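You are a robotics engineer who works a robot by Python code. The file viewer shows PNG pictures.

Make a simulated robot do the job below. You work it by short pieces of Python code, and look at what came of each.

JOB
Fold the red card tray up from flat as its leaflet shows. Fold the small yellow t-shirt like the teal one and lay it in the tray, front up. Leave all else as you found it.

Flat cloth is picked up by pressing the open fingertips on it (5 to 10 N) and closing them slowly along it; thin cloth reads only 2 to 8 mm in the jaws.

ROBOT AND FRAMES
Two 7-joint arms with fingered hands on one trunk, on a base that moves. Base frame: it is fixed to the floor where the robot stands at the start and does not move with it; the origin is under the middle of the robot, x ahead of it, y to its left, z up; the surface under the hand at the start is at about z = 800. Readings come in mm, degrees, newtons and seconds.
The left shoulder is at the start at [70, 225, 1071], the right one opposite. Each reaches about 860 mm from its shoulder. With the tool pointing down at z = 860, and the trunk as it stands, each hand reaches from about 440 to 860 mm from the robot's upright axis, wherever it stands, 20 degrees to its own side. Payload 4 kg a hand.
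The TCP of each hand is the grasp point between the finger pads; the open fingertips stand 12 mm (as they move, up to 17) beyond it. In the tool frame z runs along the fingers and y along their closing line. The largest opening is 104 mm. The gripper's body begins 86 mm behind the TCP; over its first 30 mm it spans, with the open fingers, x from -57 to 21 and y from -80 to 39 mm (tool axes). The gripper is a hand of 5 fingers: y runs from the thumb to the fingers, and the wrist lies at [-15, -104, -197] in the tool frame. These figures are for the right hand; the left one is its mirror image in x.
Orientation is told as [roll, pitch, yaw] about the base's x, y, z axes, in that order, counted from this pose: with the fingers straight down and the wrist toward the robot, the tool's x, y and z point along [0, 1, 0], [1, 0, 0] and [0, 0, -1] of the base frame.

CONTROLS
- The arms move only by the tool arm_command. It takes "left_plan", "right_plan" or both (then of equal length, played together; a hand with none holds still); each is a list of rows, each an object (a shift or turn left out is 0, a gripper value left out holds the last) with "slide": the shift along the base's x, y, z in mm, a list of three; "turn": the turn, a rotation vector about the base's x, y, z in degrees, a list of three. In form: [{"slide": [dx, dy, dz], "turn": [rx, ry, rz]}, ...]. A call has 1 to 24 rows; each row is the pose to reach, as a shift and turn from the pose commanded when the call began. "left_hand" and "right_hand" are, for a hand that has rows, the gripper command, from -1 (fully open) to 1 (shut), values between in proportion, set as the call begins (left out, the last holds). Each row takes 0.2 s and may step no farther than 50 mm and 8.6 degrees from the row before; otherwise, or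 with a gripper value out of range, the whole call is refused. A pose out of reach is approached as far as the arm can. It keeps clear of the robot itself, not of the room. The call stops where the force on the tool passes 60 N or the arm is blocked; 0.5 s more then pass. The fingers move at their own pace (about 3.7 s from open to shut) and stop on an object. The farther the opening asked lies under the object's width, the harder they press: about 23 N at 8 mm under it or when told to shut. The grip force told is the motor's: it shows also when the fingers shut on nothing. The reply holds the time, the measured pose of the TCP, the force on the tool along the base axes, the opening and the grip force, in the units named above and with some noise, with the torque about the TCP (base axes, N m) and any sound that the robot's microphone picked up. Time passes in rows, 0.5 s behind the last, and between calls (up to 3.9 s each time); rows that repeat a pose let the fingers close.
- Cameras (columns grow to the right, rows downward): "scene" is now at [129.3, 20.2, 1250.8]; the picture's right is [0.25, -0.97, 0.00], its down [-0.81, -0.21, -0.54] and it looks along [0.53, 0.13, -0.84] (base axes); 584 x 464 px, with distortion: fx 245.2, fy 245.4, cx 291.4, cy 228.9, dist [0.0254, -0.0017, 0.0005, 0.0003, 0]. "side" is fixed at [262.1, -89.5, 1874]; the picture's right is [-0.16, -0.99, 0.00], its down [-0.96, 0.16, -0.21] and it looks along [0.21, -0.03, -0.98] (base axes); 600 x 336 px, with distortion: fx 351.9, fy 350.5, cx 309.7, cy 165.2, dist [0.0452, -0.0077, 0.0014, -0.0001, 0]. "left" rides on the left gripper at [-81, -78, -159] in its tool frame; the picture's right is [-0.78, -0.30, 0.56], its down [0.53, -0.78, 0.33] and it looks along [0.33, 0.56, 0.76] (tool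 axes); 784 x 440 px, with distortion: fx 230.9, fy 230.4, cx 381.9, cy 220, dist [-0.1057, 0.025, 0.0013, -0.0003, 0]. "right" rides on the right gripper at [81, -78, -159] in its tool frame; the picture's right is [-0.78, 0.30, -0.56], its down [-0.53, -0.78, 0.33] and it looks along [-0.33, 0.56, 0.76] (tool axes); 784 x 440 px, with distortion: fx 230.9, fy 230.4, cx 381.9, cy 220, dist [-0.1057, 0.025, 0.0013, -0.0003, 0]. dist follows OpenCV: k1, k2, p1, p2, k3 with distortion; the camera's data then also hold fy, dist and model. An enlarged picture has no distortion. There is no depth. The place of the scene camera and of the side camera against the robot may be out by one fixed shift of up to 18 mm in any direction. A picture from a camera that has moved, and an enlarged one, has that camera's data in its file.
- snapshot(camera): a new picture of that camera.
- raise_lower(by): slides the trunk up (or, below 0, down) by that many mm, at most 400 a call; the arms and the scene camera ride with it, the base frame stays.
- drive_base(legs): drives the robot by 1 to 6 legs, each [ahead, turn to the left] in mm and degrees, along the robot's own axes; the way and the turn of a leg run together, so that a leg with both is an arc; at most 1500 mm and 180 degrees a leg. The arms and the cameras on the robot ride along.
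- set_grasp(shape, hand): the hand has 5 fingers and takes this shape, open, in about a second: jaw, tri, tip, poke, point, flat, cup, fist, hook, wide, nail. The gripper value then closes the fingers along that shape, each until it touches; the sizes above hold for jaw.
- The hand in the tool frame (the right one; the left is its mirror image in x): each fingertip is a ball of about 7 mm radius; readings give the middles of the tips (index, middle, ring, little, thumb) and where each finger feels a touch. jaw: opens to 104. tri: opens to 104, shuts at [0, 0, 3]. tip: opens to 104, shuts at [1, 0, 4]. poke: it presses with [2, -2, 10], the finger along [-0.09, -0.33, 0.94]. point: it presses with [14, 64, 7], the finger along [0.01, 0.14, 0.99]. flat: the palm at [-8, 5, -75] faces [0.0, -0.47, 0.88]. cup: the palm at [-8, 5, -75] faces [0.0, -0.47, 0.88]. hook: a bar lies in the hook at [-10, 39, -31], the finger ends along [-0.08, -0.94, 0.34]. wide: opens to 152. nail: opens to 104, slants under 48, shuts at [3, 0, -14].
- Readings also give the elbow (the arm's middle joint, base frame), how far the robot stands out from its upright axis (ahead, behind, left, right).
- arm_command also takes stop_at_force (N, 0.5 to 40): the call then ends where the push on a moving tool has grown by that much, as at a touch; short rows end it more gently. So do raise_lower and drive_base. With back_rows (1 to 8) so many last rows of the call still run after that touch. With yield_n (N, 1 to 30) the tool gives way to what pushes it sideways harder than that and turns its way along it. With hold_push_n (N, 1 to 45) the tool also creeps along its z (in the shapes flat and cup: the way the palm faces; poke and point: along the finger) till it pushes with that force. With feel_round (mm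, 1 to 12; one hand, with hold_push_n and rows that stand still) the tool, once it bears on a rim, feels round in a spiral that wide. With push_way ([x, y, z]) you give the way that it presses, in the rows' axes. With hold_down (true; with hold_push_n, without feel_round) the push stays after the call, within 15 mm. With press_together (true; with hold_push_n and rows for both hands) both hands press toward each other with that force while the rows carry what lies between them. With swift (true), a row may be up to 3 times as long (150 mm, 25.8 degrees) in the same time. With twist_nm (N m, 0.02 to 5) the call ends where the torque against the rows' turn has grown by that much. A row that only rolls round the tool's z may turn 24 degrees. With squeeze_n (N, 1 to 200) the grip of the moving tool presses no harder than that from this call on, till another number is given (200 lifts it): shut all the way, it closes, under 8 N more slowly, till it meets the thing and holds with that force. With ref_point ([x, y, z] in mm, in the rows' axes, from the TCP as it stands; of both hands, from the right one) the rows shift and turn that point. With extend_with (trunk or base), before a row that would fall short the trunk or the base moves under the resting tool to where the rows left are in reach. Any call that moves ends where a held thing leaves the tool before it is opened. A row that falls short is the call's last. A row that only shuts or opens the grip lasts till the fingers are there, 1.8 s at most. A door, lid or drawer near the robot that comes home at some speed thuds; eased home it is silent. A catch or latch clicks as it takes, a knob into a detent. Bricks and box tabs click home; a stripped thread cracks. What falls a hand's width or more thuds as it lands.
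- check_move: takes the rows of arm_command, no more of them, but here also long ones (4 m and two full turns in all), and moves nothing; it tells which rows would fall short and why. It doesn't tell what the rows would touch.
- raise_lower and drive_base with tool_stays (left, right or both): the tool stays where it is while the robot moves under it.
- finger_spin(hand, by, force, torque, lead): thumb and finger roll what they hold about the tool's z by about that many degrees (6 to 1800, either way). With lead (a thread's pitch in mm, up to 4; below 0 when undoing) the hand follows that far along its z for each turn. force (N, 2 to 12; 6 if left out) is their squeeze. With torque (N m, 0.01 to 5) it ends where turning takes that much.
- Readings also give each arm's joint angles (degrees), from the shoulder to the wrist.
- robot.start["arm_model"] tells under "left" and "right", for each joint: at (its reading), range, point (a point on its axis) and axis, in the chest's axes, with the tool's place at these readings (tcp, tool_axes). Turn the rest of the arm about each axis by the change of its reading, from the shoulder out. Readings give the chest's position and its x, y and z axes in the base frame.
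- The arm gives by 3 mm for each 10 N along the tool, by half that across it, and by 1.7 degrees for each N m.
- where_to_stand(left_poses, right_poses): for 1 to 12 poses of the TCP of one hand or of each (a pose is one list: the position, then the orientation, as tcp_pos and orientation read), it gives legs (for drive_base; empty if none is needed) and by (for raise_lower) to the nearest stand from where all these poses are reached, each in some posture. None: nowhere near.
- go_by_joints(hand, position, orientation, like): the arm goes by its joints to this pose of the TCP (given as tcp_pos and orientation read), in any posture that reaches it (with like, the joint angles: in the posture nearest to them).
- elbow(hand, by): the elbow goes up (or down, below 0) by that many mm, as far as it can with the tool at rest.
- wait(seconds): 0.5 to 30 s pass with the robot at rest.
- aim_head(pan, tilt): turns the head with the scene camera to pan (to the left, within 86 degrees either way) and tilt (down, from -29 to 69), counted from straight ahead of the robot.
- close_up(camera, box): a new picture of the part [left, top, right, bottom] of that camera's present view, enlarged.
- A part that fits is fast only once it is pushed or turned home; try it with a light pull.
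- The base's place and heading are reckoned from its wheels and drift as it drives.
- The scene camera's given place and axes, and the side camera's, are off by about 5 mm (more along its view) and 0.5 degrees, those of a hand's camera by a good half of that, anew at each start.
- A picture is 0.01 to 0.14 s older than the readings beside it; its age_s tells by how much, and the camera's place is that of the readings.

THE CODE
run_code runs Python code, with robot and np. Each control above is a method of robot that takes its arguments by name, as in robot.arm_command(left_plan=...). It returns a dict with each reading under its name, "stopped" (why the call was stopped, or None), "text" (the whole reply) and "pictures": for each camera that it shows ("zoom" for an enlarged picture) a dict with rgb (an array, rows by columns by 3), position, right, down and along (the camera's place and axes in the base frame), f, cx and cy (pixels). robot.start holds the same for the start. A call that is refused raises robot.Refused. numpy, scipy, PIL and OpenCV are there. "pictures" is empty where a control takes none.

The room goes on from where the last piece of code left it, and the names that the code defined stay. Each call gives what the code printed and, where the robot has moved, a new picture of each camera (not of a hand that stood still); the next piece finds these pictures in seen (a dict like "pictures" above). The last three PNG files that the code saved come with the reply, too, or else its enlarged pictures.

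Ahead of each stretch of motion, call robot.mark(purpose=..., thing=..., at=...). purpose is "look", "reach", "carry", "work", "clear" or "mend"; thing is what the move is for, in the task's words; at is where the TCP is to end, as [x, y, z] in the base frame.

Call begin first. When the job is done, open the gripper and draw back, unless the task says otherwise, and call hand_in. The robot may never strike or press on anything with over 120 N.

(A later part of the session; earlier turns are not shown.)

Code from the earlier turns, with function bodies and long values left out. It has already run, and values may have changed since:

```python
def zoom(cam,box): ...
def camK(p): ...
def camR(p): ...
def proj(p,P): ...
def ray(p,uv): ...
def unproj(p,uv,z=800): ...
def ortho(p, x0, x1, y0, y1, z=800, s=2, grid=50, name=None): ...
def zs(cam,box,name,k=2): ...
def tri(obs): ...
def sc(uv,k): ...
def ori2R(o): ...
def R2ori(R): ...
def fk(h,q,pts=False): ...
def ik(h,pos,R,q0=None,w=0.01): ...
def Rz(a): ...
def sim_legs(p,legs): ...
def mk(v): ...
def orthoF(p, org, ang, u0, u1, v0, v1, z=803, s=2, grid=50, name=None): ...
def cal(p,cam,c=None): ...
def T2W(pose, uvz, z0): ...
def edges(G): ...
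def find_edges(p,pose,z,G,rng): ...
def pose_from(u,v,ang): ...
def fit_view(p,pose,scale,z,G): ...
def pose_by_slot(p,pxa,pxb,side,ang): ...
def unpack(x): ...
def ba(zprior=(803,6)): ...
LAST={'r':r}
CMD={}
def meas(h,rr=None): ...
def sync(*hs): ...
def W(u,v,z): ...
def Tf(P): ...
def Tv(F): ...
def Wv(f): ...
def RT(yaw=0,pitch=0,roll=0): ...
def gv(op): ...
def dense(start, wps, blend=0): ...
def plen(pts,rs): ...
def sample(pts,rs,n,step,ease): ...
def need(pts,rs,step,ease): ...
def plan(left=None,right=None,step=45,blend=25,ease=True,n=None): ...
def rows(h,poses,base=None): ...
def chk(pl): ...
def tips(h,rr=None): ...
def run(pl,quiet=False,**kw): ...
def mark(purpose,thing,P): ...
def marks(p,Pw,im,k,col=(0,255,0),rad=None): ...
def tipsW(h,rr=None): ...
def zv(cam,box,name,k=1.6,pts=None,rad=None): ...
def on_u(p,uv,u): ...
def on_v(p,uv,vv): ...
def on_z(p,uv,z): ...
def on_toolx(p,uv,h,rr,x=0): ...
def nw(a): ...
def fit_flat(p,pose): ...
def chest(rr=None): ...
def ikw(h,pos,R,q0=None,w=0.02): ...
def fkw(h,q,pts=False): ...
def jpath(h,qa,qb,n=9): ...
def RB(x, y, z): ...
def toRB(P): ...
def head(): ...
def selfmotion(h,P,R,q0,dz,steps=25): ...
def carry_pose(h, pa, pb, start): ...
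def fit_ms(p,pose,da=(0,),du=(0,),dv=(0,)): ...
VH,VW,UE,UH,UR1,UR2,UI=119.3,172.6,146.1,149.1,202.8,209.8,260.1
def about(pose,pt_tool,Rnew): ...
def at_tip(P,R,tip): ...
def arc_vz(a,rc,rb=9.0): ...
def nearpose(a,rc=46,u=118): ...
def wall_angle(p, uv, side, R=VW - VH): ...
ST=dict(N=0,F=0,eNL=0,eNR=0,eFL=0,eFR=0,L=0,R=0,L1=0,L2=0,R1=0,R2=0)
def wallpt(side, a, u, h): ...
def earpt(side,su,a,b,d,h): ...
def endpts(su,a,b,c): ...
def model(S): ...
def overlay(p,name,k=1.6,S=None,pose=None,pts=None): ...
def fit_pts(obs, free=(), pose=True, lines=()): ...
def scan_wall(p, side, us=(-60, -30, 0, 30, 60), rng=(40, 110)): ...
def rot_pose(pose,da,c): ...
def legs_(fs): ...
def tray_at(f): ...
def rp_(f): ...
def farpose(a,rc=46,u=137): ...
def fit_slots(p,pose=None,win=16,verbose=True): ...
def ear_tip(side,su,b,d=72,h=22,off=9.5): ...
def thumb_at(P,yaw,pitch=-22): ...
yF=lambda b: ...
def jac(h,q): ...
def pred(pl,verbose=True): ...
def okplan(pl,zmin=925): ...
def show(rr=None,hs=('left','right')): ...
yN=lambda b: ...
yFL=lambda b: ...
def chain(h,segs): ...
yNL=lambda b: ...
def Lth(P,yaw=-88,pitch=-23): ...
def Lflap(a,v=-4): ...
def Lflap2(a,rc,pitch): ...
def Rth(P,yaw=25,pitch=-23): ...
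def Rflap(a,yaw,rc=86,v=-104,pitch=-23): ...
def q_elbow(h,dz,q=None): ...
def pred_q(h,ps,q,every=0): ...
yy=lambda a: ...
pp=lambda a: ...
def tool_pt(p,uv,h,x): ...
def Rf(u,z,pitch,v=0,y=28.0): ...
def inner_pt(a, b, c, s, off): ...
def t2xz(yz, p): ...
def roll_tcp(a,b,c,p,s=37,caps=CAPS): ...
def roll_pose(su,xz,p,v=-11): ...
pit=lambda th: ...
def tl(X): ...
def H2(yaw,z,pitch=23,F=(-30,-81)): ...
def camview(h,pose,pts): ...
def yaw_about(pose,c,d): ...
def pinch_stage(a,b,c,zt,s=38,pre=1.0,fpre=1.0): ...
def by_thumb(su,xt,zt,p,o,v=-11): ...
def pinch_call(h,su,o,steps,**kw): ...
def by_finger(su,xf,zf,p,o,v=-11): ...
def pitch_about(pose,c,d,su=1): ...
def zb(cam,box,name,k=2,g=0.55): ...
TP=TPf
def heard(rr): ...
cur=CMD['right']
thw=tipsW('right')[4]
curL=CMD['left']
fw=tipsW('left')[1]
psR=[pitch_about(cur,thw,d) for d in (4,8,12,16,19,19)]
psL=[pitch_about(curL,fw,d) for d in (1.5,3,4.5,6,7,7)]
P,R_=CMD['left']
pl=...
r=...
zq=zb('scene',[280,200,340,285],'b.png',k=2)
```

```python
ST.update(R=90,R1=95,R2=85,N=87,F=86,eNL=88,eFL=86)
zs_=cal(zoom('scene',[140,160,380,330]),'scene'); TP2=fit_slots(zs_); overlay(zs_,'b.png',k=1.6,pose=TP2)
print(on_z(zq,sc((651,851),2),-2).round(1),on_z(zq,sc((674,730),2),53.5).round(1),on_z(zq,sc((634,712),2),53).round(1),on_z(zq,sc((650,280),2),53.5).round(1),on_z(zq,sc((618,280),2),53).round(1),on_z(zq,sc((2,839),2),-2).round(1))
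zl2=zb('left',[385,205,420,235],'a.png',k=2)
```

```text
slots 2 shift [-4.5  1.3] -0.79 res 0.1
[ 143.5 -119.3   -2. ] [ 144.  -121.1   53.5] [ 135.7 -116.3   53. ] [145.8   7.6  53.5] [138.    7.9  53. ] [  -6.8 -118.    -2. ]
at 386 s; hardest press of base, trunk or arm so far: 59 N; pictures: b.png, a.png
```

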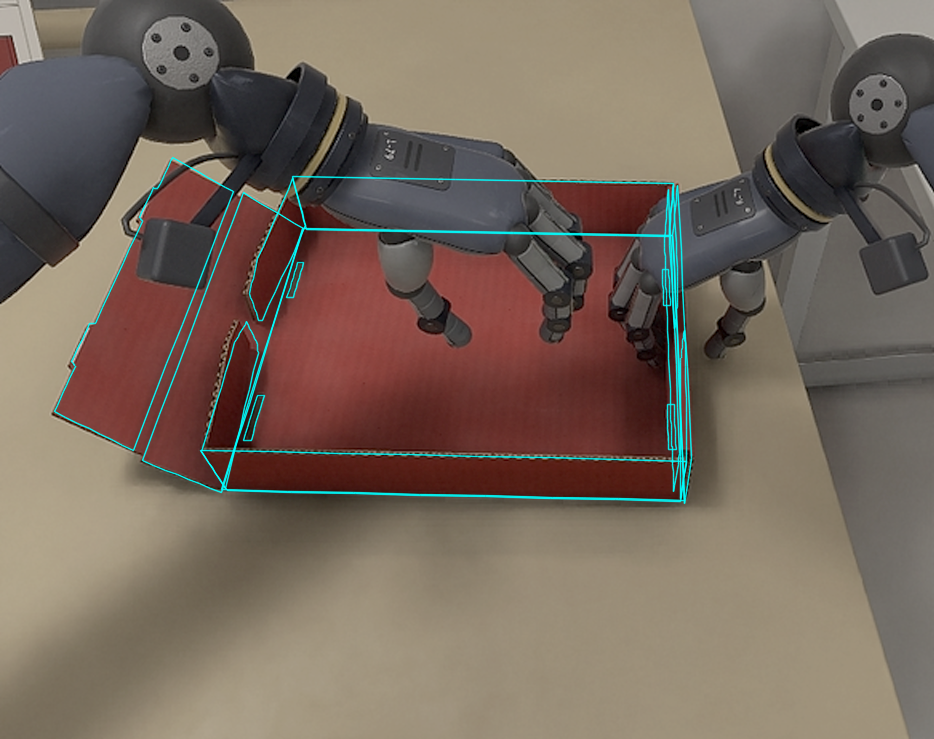

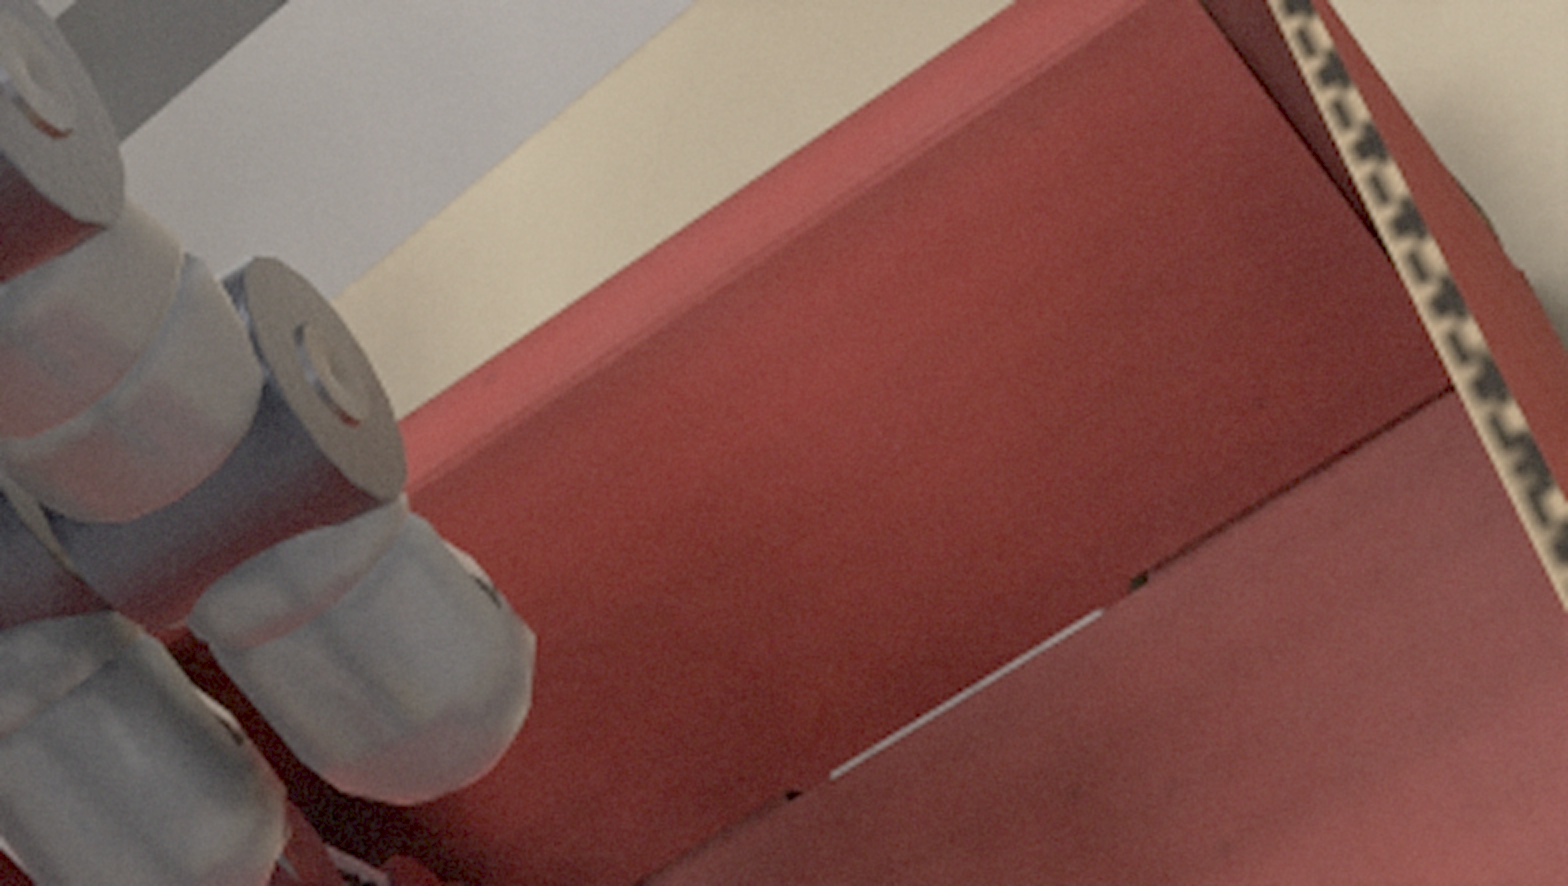

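```python
TP=TP2
def Lroll(xz,p,v=-11): return roll_pose(-1,np.array(xz,float),p,v)
P,R_=CMD['right']
Rw=[(P+Wv([-2,0,50]),R_), by_finger(1,UH-144.5,70,-8,27), by_finger(1,UH-144.5,62.5,-8,27)]
Lw=[(W(-150,-30,135),RT(-90,-18)),Lroll((-128,112),-24),Lroll((-130,52),-25)]
pl=plan(left=Lw,right=Rw,step=42,blend=14); print(len(pl['left']))
mark('reach','top of the right end wall; left flap',Rw[-1][0])
if okplan(pl,900):
    r=run(pl); print(tips('right').round(1)[:3])
    mark('work','press the right wall top down',Rw[-1][0])
    r=robot.arm_command(right_plan=[{'slide':[0,0,-1.5]}]*5,hold_push_n=25,push_way=[0,0,-1]); LAST['r']=r; sync('right'); show(r); print(tips('right').round(1)[:3])
zd=zb('side',[455,35,505,135],'c.png',k=2.5)
zs_=cal(zoom('scene',[90,160,360,330]),'scene'); TP2=fit_slots(zs_); overlay(zs_,'b.png',k=1.6,pose=TP2)
```

```text
11
check: left hand would fall short: row 9, 10, 11 (row 9: the arm is stretched; short by 29.0 mm and 1.0 degrees; no clear posture reaches the last pose from here; it does with the base 100.0 mm ahead and 0.0 to the left; it does with the tool turned by [23.0, -17.0, 9.0] degrees about the base axes; with extend_with the robot looks for a place from which the rows are in reach)
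left fingertips at the last
 forecast left elbow z min/max 1032.0 1109.0 end [ 312. -325. 1109.] q2 max 28.0 q end [  79.    8.  -57.   10.  111. -110. -124.]
 forecast right elbow z min/max 976.0 990.0 end [  423. -1068.   987.] q2 max 51.0 q end [ 32.  51. -30.  99.  92. -72. -48.]
slots 2 shift [-0.3 -0.1] -0.06 res 0.1
at 386 s; hardest press of base, trunk or arm so far: 59 N; pictures: scene, side, c.png, b.png
```

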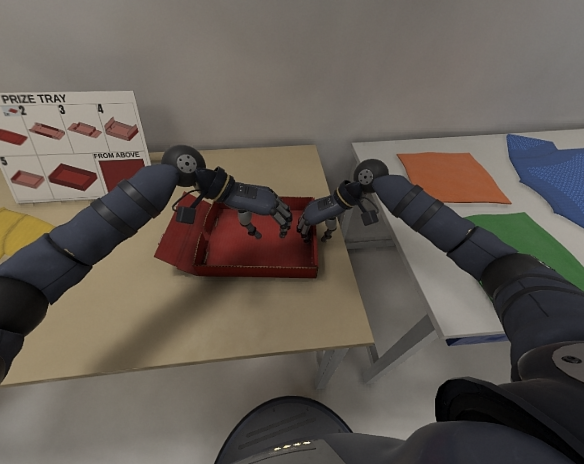

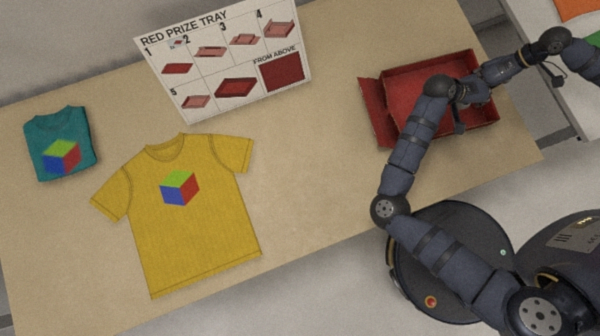

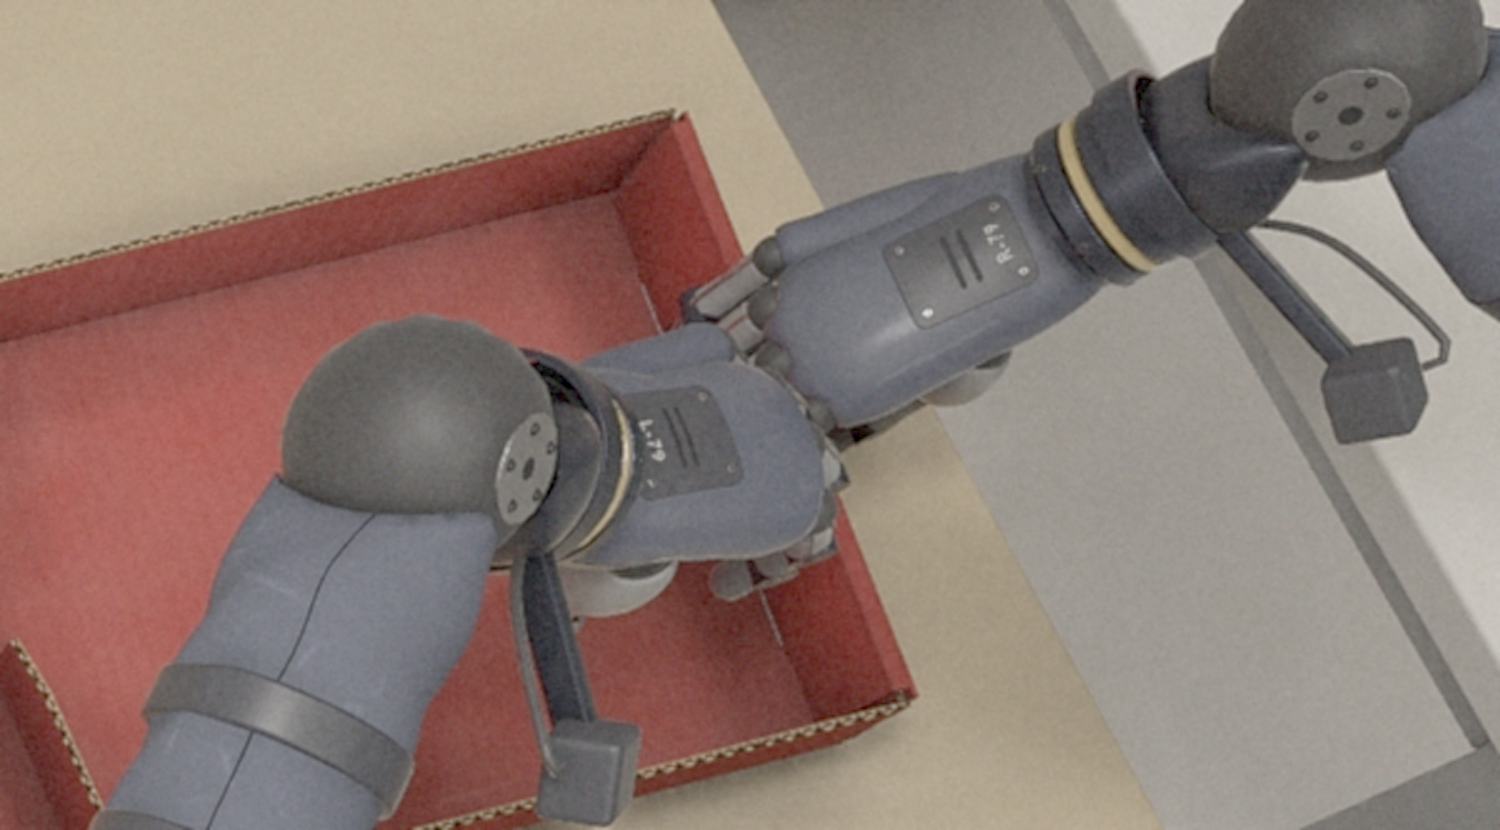

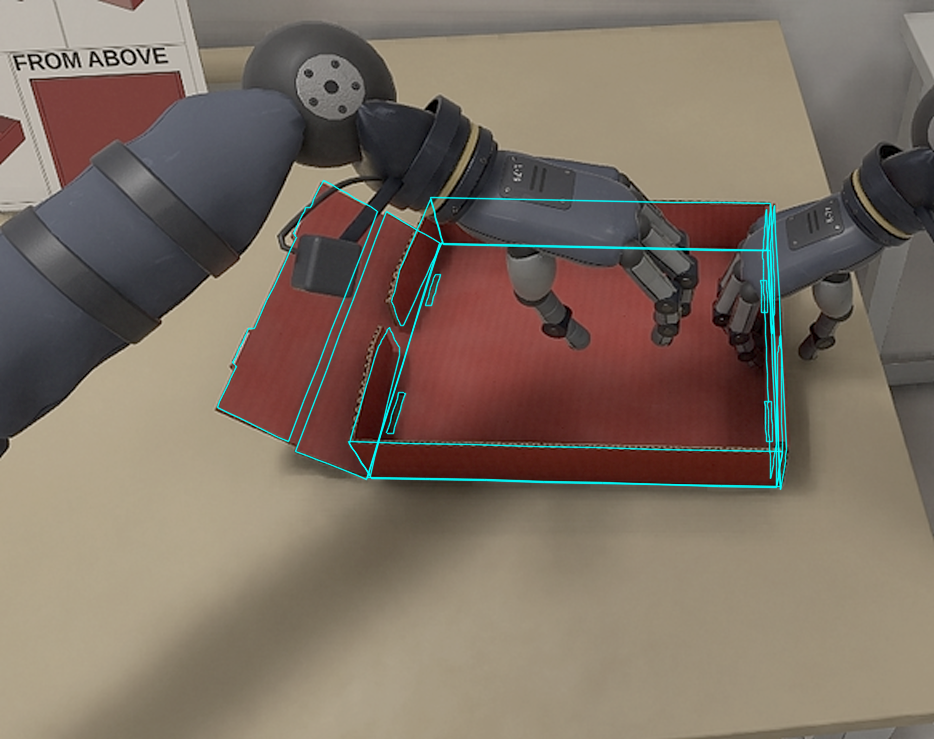

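```python
TP=TP2
for v0 in (-50,-75,-95):
    print('L',v0); okplan(plan(left=[(W(-150,v0,135),RT(-90,-18)),Lroll((-128,112),-24,v0),Lroll((-130,52),-25,v0),Lroll((-62,71),-25,v0),Lroll((17,58),-13,v0),Lroll((12,13),-7,v0)]),900)
for v0 in (-97,0,20):
    print('R',v0); okplan(plan(right=[(W(120,0,100),RT(90,0)),(W(-139,v0,100),RT(90,2)),(W(-139,v0,12),RT(90,2))]),900)
```

```text
L -50
 forecast left elbow z min/max 1016.0 1064.0 end [ 227. -261. 1016.] q2 max 29.0 q end [ 60.  24. -64.  63. 104. -78. -80.]
L -75
 forecast left elbow z min/max 1010.0 1048.0 end [ 204. -246. 1010.] q2 max 34.0 q end [ 58.  29. -63.  71. 103. -77. -76.]
L -95
 forecast left elbow z min/max 1007.0 1041.0 end [ 186. -235. 1007.] q2 max 38.0 q end [ 56.  32. -63.  77. 103. -76. -74.]
R -97
check: right hand would fall short: row 8, 9, 10, 11, 12 (row 8: the arm would meet the other arm; short by 14.0 mm and 0.0 degrees; the last pose is in reach with the trunk moved by 150.0 mm; with extend_with the robot looks for a place from which the rows are in reach)
right fingertips at the last pose, as now bent (base frame): [[481.0, -412.0, 810.0], [498.0, -410.0, 810.0], [515.0, -407.0, 814.0], [
 forecast right elbow z min/max 954.0 996.0 end [ 452. -820.  954.] q2 max 45.0 q end [ 49.   9. -59.  84.  55. -70. -15.]
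R 0
check: right hand would fall short: row 10, 11 (row 10: the arm would meet the other arm; short by 12.0 mm and 0.0 degrees; the last pose is in reach with the trunk moved by -50.0 mm; with extend_with the robot looks for a place from which the rows are in reach)
right fingertips at the last pose, as now bent (base frame): [[578.0, -402.0, 810.0], [595.0, -400.0, 810.0], [611.0, -397.0, 814.0], [625.0, -3
 forecast right elbow z min/max 980.0 1018.0 end [ 467. -786.  990.] q2 max 45.0 q end [ 57.   4. -54.  60.  64. -67. -33.]
R 20
 forecast right elbow z min/max 980.0 1026.0 end [ 468. -775. 1001.] q2 max 45.0 q end [ 59.   2. -53.  53.  65. -67. -38.]
at 386 s; hardest press of base, trunk or arm so far: 59 N; pictures: scene, side
```

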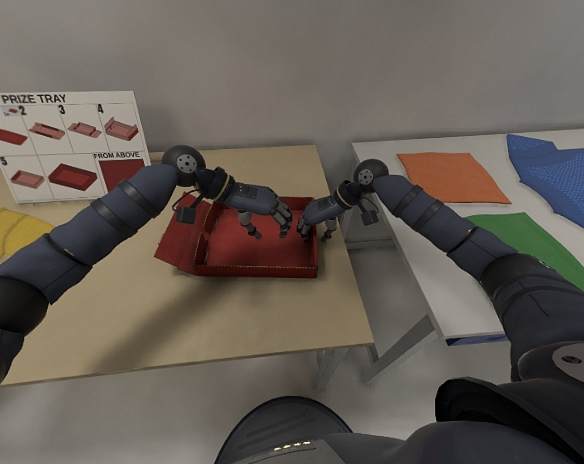

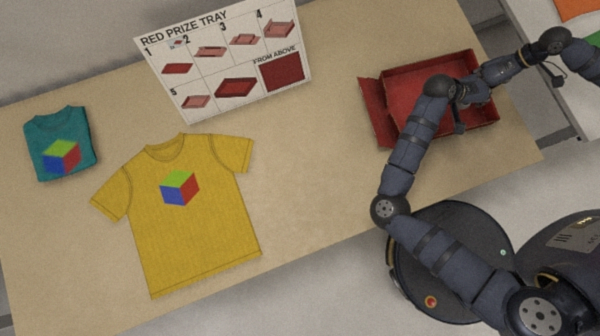

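```python
VL=-70
Lw=[(W(-150,VL,135),RT(-90,-18)),Lroll((-128,112),-24,VL),Lroll((-132,52),-25,VL)]
pl=plan(left=Lw,right=Rw,step=42,blend=14); print(len(pl['left']))
mark('reach','top of the right end wall; left flap',Rw[-1][0])
if okplan(pl,900):
    r=run(pl); print(tips('right').round(1)[:3])
    mark('work','press the right wall top down',Rw[-1][0])
    r=robot.arm_command(right_plan=[{'slide':[0,0,-1.5]}]*5,hold_push_n=25,push_way=[0,0,-1]); LAST['r']=r; sync('right'); show(r); print(tips('right').round(1)[:3])
zd=zb('side',[455,35,505,135],'c.png',k=2.5)
zs_=cal(zoom('scene',[90,160,360,330]),'scene'); TP2=fit_slots(zs_); overlay(zs_,'b.png',k=1.6,pose=TP2)
```

```text
11
 forecast left elbow z min/max 1031.0 1051.0 end [ 221. -242. 1040.] q2 max 33.0 q end [  64.   28.  -54.   33.  118. -102. -105.]
 forecast right elbow z min/max 976.0 990.0 end [  423. -1068.   987.] q2 max 51.0 q end [ 32.  51. -30.  99.  92. -72. -48.]
L tcp [-281.3  -69.8   52. ] rpy [  0.2 -25.1 -90. ] F [0.4 0.6 0.9] open 42.1 grip 0.1 elbow [221.0, -243.0, 1038.0] q2 27.4
R tcp [171.4  -9.1  63.9] rpy [ 0.1 -7.8 89.5] F [0.7 0.5 0.8] open 26.9 grip 0.0 elbow [421.0, -1071.0, 989.0] q2 51.3
 t 388.7 stopped None {}
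[[151.7 -14.7  63.2]
 [151.    2.5  63.1]
 [150.4  19.4  66.8]]
L tcp [-281.2  -71.8   53.3] rpy [  0.3 -25.  -90.1] F [-0.2  1.  -0.9] open 42.1 grip 0.2 elbow [221.0, -243.0, 1038.0] q2 27.4
R tcp [170.3  -8.8  60.1] rpy [-0.2 -9.3 89.5] F [ 3.1 -0.  24.2] open 26.3 grip 0.1 elbow [419.0, -1070.0, 985.0] q2 50.9
 t 389.9 stopped None {'right_touch': [[10.2, 18.5, 10.1], [-11.1, 21.2, 10.1], None, None, None]}
[[151.8 -14.2  59.5]
 [151.5   2.4  60.5]
 [149.4  19.7  63.7]]
slots 2 shift [0.6 0.3] 0.13 res 0.1
at 390 s; hardest press of base, trunk or arm so far: 59 N; pictures: scene, right, left, side, c.png, b.png
```

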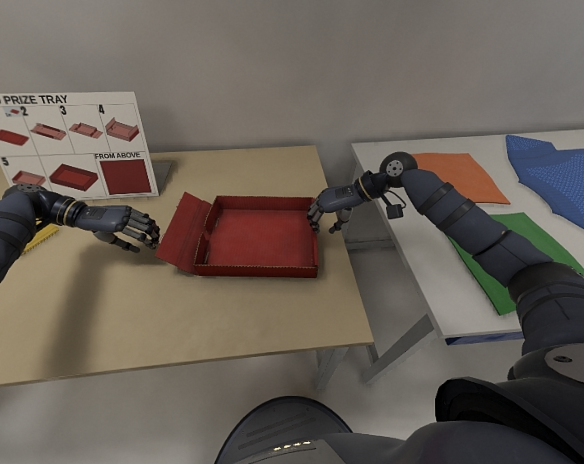

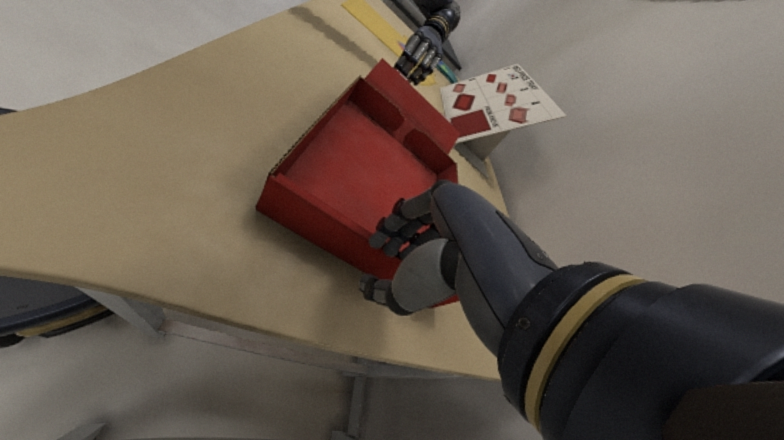

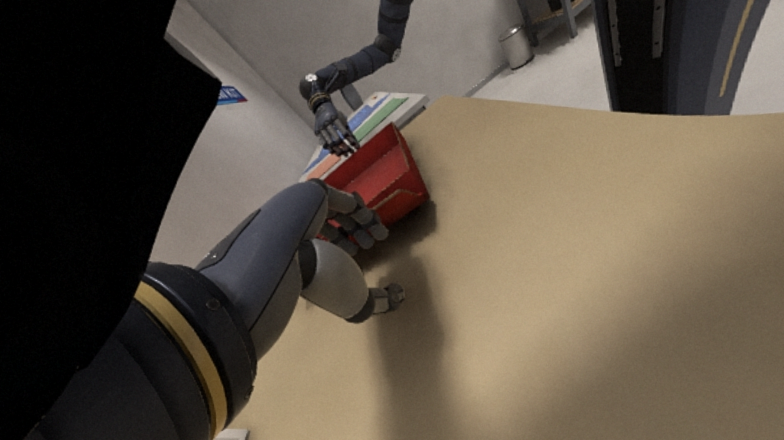

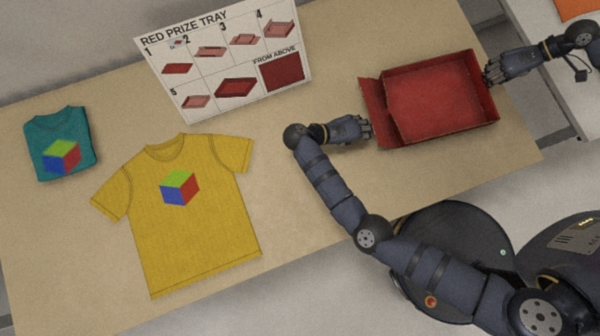

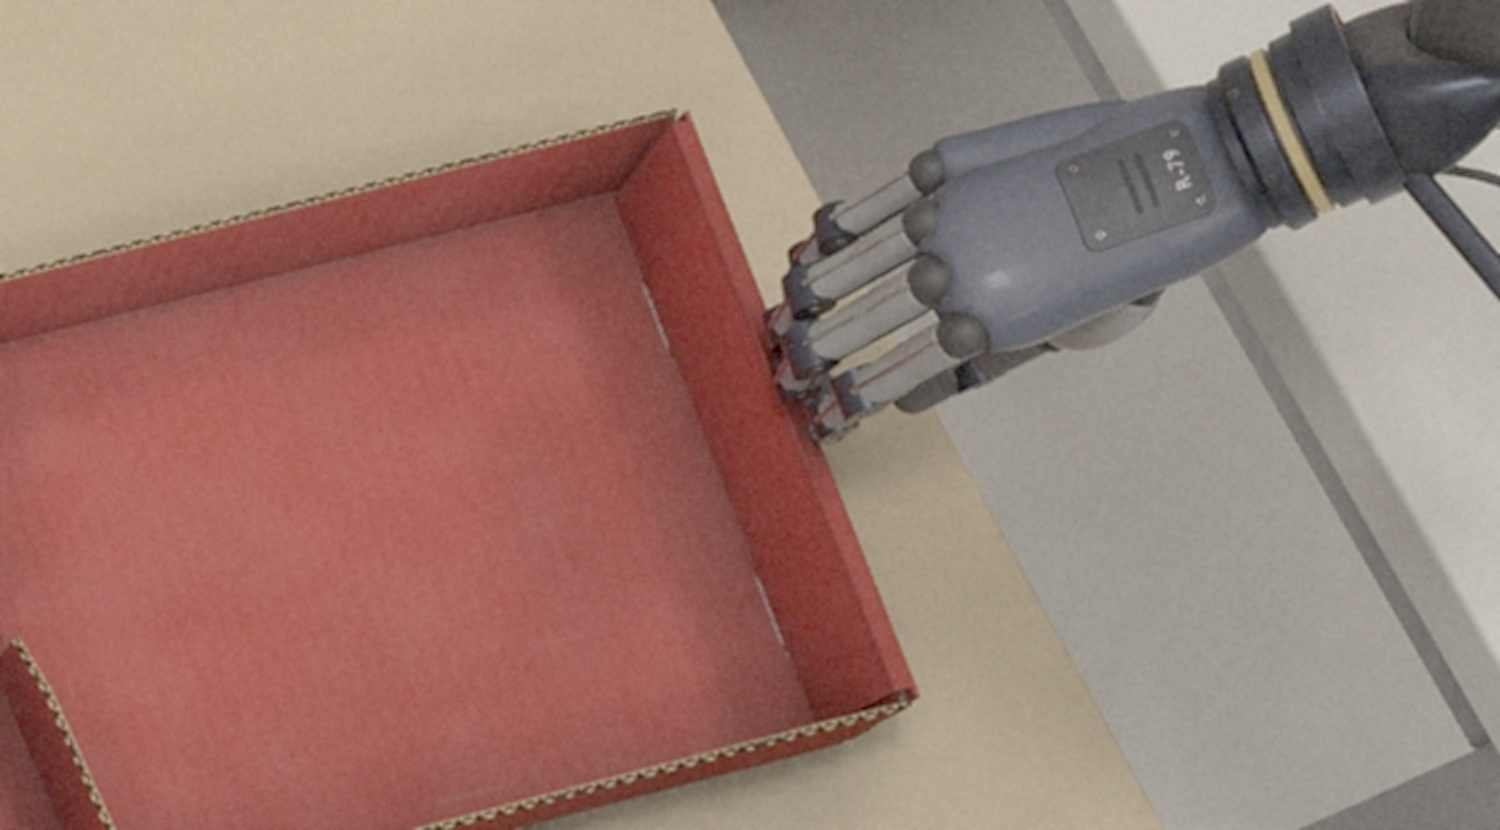

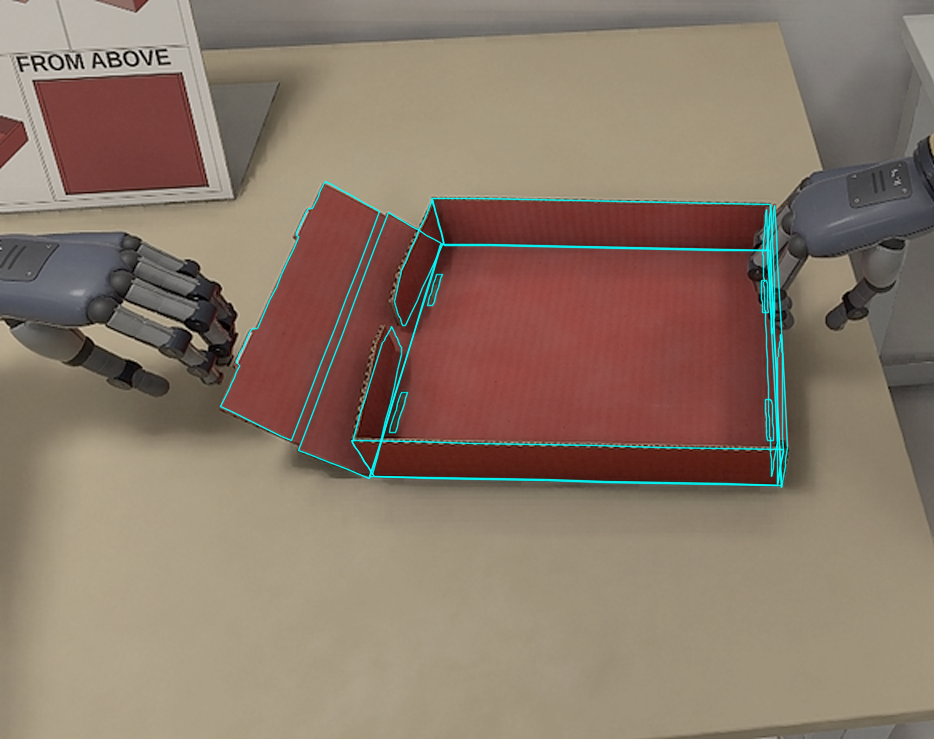

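```python
TP=TP2; P,R_=CMD['right']
mark('mend','press the right wall top down',P+Wv([-7,0,0]))
r=run({'right':[(P+Wv([0,0,10]),R_),(P+Wv([-5,0,13]),R_),(P+Wv([-7,0,12]),R_)]},quiet=True); sync('right'); t=tips('right'); print(t.round(1)[:3], Tv(r['right_force']))
du=144.5-t[:2,0].mean(); dz=61.5-t[:2,2].min(); print(du,dz)
r=robot.arm_command(right_plan=[{'slide':Wv([du,0,dz]).tolist()}]*6,hold_push_n=28,push_way=[0,0,-1]); LAST['r']=r; sync('right'); show(r); print(tips('right').round(1)[:3])
zd=zb('side',[455,35,505,135],'c.png',k=2.5)
zq=zb('scene',[295,205,335,282],'b.png',k=2)
```

```text
[[143.3 -14.7  60.5]
 [143.7   3.2  60.8]
 [143.8  19.3  64.2]] [4.15078547 1.15368104 5.1       ]
0.9812690182840811 0.9778280582288517
L tcp [-281.9  -71.4   53.6] rpy [  0.3 -25.  -90.2] F [-0.5  1.1 -1.8] open 42.0 grip 0.1 elbow [221.0, -243.0, 1038.0] q2 27.4
R tcp [164.2  -9.1  60. ] rpy [-0.2 -9.5 89.2] F [ 3.8  0.2 27. ] open 26.9 grip 0.1 elbow [420.0, -1067.0, 983.0] q2 50.2
 t 392.5 stopped None {'left_touch': [None, [11.3, 47.0, -1.4], None, None, None], 'right_touch': [[9.6, 20.6, 11.5], [-10.5, 22.6, 10.2], None, None, None]}
[[144.8 -15.   59.9]
 [144.5   1.6  59.7]
 [143.5  19.5  63.6]]
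at 393 s; hardest press of base, trunk or arm so far: 59 N; pictures: scene, right, side, c.png, b.png
```

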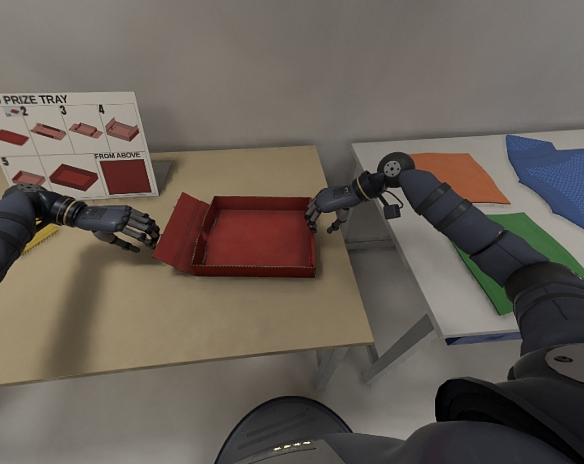

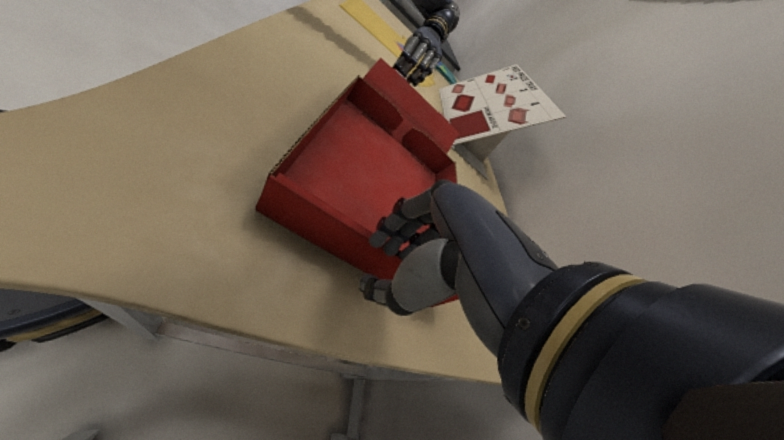

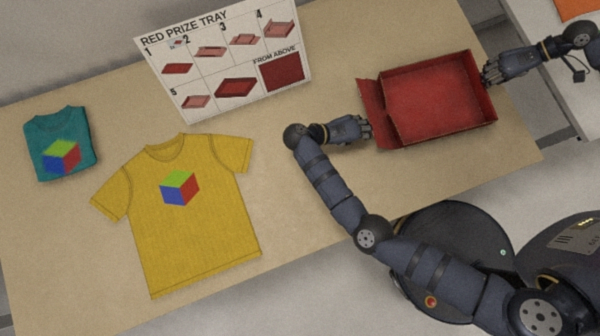

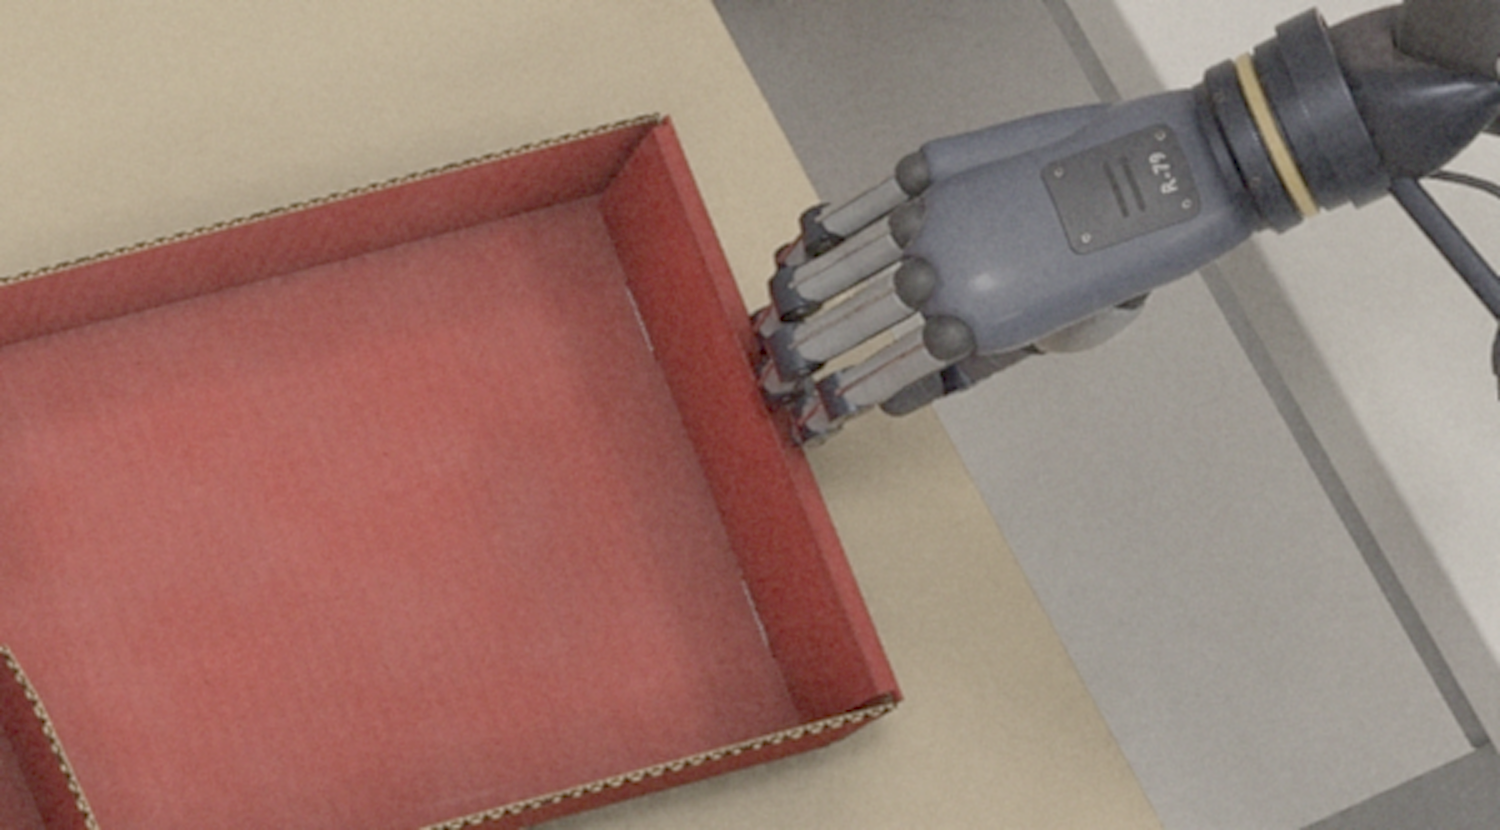

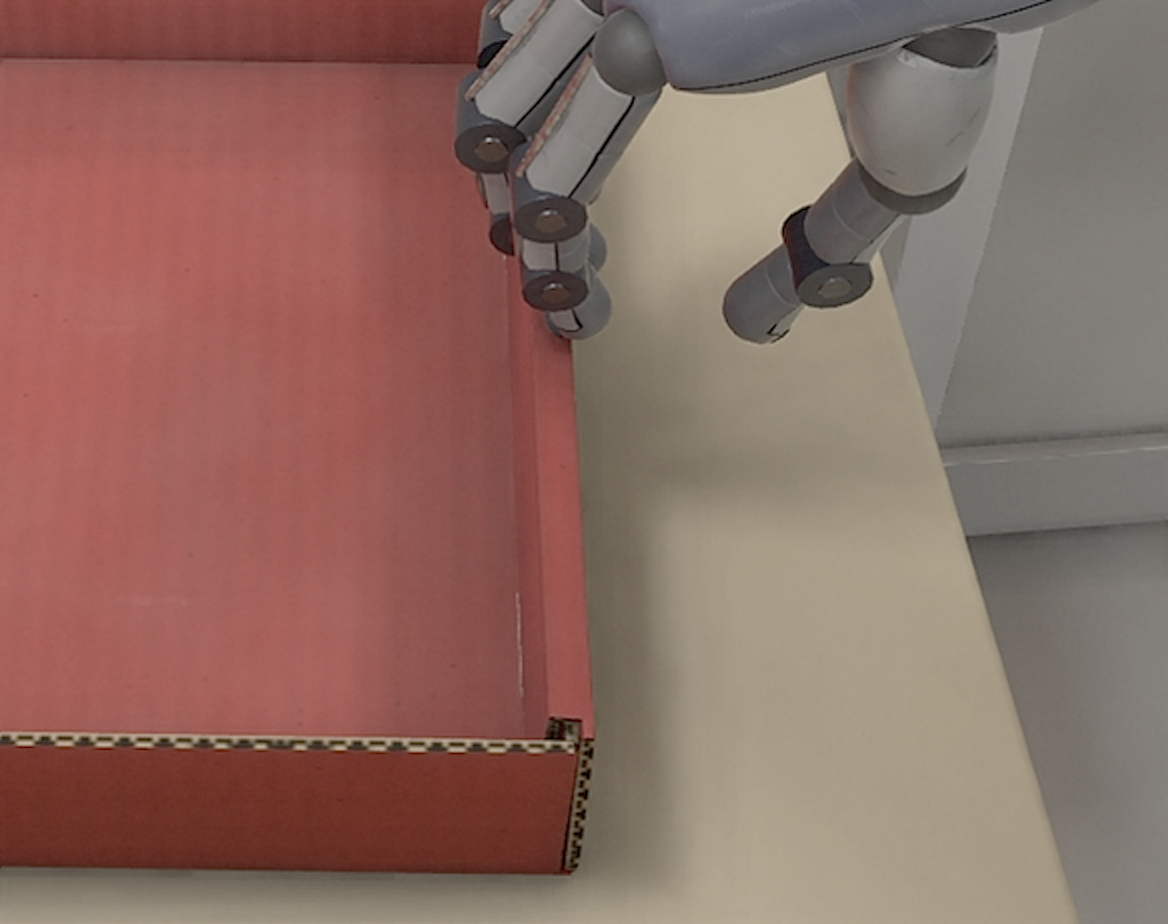

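```python
P,R_=CMD['right']
mark('reach','tray base and right wall, to hold the tray',W(110,-45,14))
r=run({'right':[(P+Wv([0,0,14]),R_),(P+Wv([0,-4,28]),R_),(P+Wv([-6,-12,34]),R_)]},quiet=True,right_hand=gv(70)); sync('right'); print(tips('right').round(1)[[0,1,4]],Tv(r['right_force']))
zs_=cal(zoom('scene',[90,160,360,330]),'scene'); TP=fit_slots(zs_); overlay(zs_,'b.png',k=1.6)
pl=plan(right=[by_thumb(1,-14,72,6,70,v=-45),by_thumb(1,-12,26,9,70,v=-45),by_thumb(1,-9,23,9,70,v=-45)],step=22,blend=6); print(len(pl['right']))
if okplan(pl,900):
    r=run(pl); print(tips('right').round(1)[[0,1,4]])
    mark('work','hold the tray down',meas('right')[0])
    r=robot.arm_command(right_plan=[{'slide':[0,0,-3]}]*5,hold_push_n=18,push_way=[0,0,-1],hold_down=True); LAST['r']=r; sync('right'); show(r); print(tips('right').round(1)[[0,1,4]])
zs_=cal(zoom('scene',[90,160,360,330]),'scene'); TP=fit_slots(zs_); overlay(zs_,'b.png',k=1.6)
print(Tf(CMD['left'][0]).round(1),Tf(meas('left')[0]).round(1),tips('left').round(1)[[0,1,4]])
```

```text
[[114.3 -26.9  79.1]
 [116.7 -10.1  79.8]
 [201.9 -22.5  68.7]] [ 0.72743847  1.12731241 -0.5       ]
no slots
6
 forecast right elbow z min/max 975.0 991.0 end [  448. -1015.   975.] q2 max 50.0 q end [ 40.  42. -44. 103.  71. -79. -31.]
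L tcp [-282.2  -69.3   52.4] rpy [  0.2 -25.  -90.2] F [-1.1  0.9  0. ] open 42.0 grip 0.0 elbow [221.0, -243.0, 1038.0] q2 27.4
R tcp [115.2 -45.2  19.5] rpy [ 0.   9.1 90.1] F [-0.4  0.9 -1.4] open 70.1 grip 0.0 elbow [447.0, -1014.0, 974.0] q2 41.8
 t 395.3 stopped None {}
[[ 74.2 -51.5   9.4]
 [ 74.3 -34.    9.3]
 [159.2 -45.3  23.5]]
L tcp [-281.8  -70.8   53.3] rpy [  0.3 -25.  -90.2] F [-2.3  2.1 -0.3] open 42.0 grip 0.1 elbow [221.0, -243.0, 1038.0] q2 27.4
R tcp [113.5 -45.2  17.7] rpy [-0.3  7.3 90.1] F [ 2.8 -0.2 19.1] open 70.0 grip 0.0 elbow [444.0, -1016.0, 972.0] q2 41.9
 t 396.8 stopped None {'left_touch': [None, [11.0, 53.5, -14.4], None, None, None], 'right_still pressing with': 18, 'right_touch': [[10.6, 43.8, 12.6], [-6.5, 41.8, 12.8], None, None, None]}
[[ 74.2 -51.1   8.1]
 [ 72.3 -33.9   8.9]
 [157.7 -45.2  20.3]]
no slots
[-281.8  -69.6   52. ] [-281.8  -70.8   53.3] [[-255.9  -77.5   62. ]
 [-254.5  -59.6   61.4]
 [-306.5  -70.3   37.8]]
at 397 s; hardest press of base, trunk or arm so far: 59 N; pictures: scene, right, side, b.png
```

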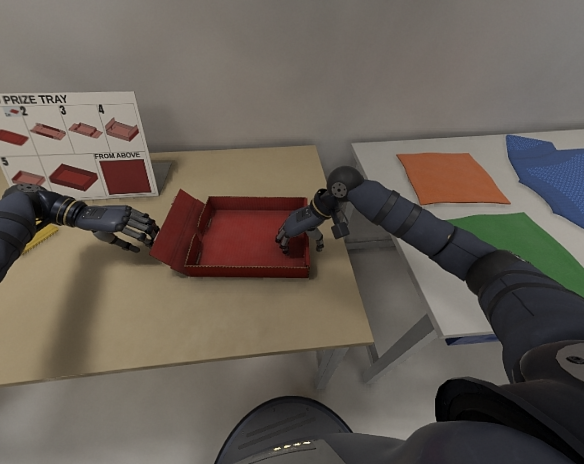

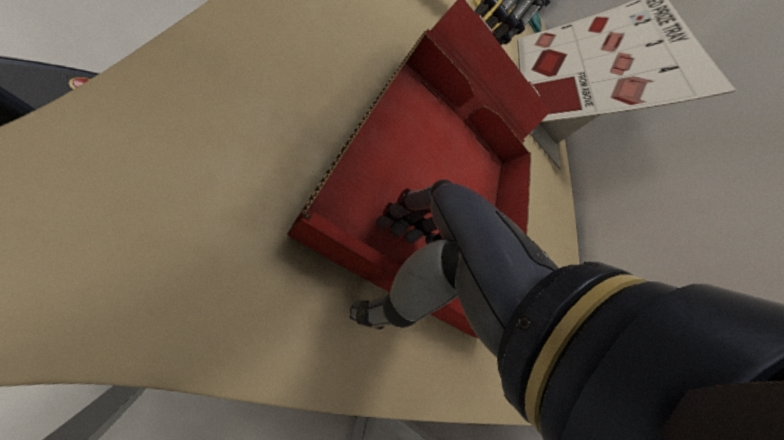

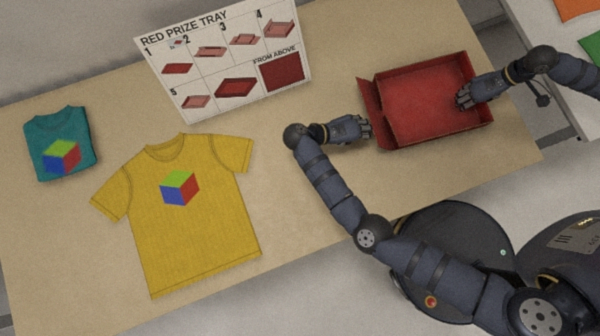

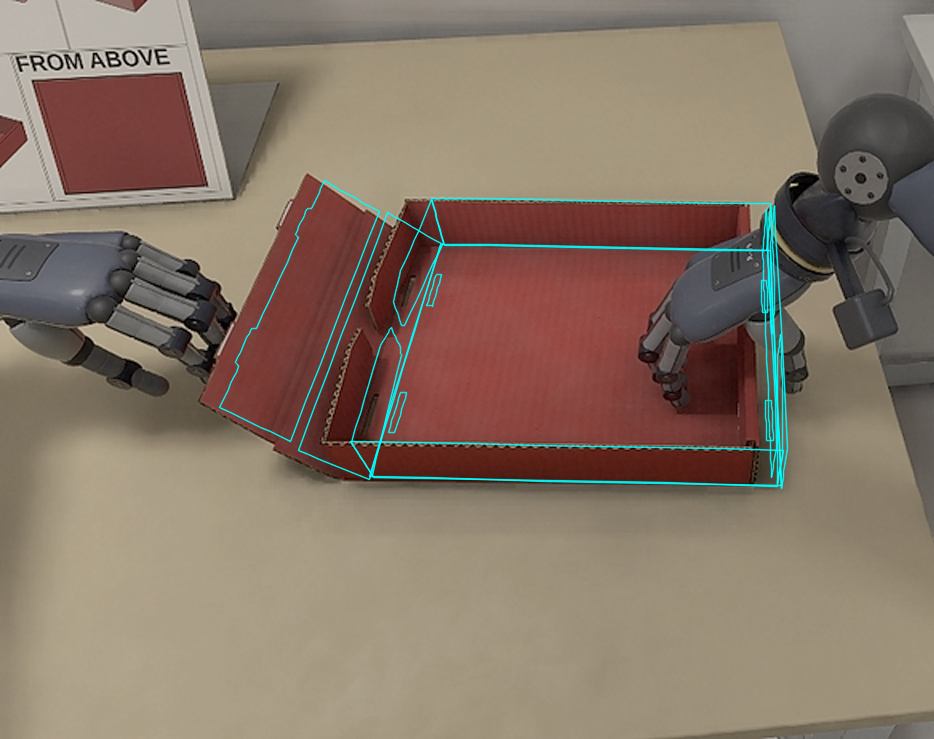

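```python
g0=TP.copy(); g0[:2]+=Wv([-21,0,0])[:2]; TP=fit_slots(zs_,pose=g0); print(tips('right').round(1)[[0,1,4]])
gap=tips('right')[4,0]-(UH+1.25+7); print('gap',gap)
r=robot.arm_command(right_plan=[{'slide':Wv([-min(1,k/3)*gap/2,0,0]).tolist()} for k in range(1,6)],right_hand=gv(70-gap-1),hold_push_n=18,push_way=[0,0,-1],hold_down=True); LAST['r']=r; sync('right'); show(r)
zs_=cal(zoom('scene',[90,160,360,330]),'scene'); TP=fit_slots(zs_); ST['L']=52; overlay(zs_,'b.png',k=1.6); print(tips('right').round(1)[[0,1,4]]); print(Tf(CMD['left'][0]).round(1),Tf(meas('left')[0]).round(1))
```

```text
slots 2 shift [-21.   -1.6] 0.5 res 0.2
[[ 94.8 -50.3   8.1]
 [ 93.  -33.1   8.9]
 [178.3 -45.1  20.3]]
gap 20.93384187866772
L tcp [-261.4  -66.1   53. ] rpy [  0.2 -25.  -90.7] F [-1.9  1.   0.4] open 42.0 grip 0.1 elbow [221.0, -243.0, 1038.0] q2 27.4
R tcp [125.1 -42.3  16.8] rpy [-0.6  7.9 89.5] F [ 4.1  0.5 10.1] open 47.0 grip 0.0 elbow [447.0, -1007.0, 970.0] q2 40.4
 t 398.6 stopped stopped in row 5 (right hand): the held thing left the tool; the commanded pose is now the measured one {'left_touch': [None, [11.1, 54.8, -21.1], None, None, None], 'right_touch': [[10.7, 34.4, 11.9], [-6.9, 31.1, 11.8], None, None, None]}
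slots 2 shift [-9.8  0. ] 0.18 res 0.1
[[103.9 -47.7   8.5]
 [103.9 -31.4   7.9]
 [166.9 -43.1  18.8]]
[-251.8  -64.9   52. ] [-251.8  -65.3   53. ]
at 399 s; hardest press of base, trunk or arm so far: 59 N; pictures: scene, right, side, b.png
```

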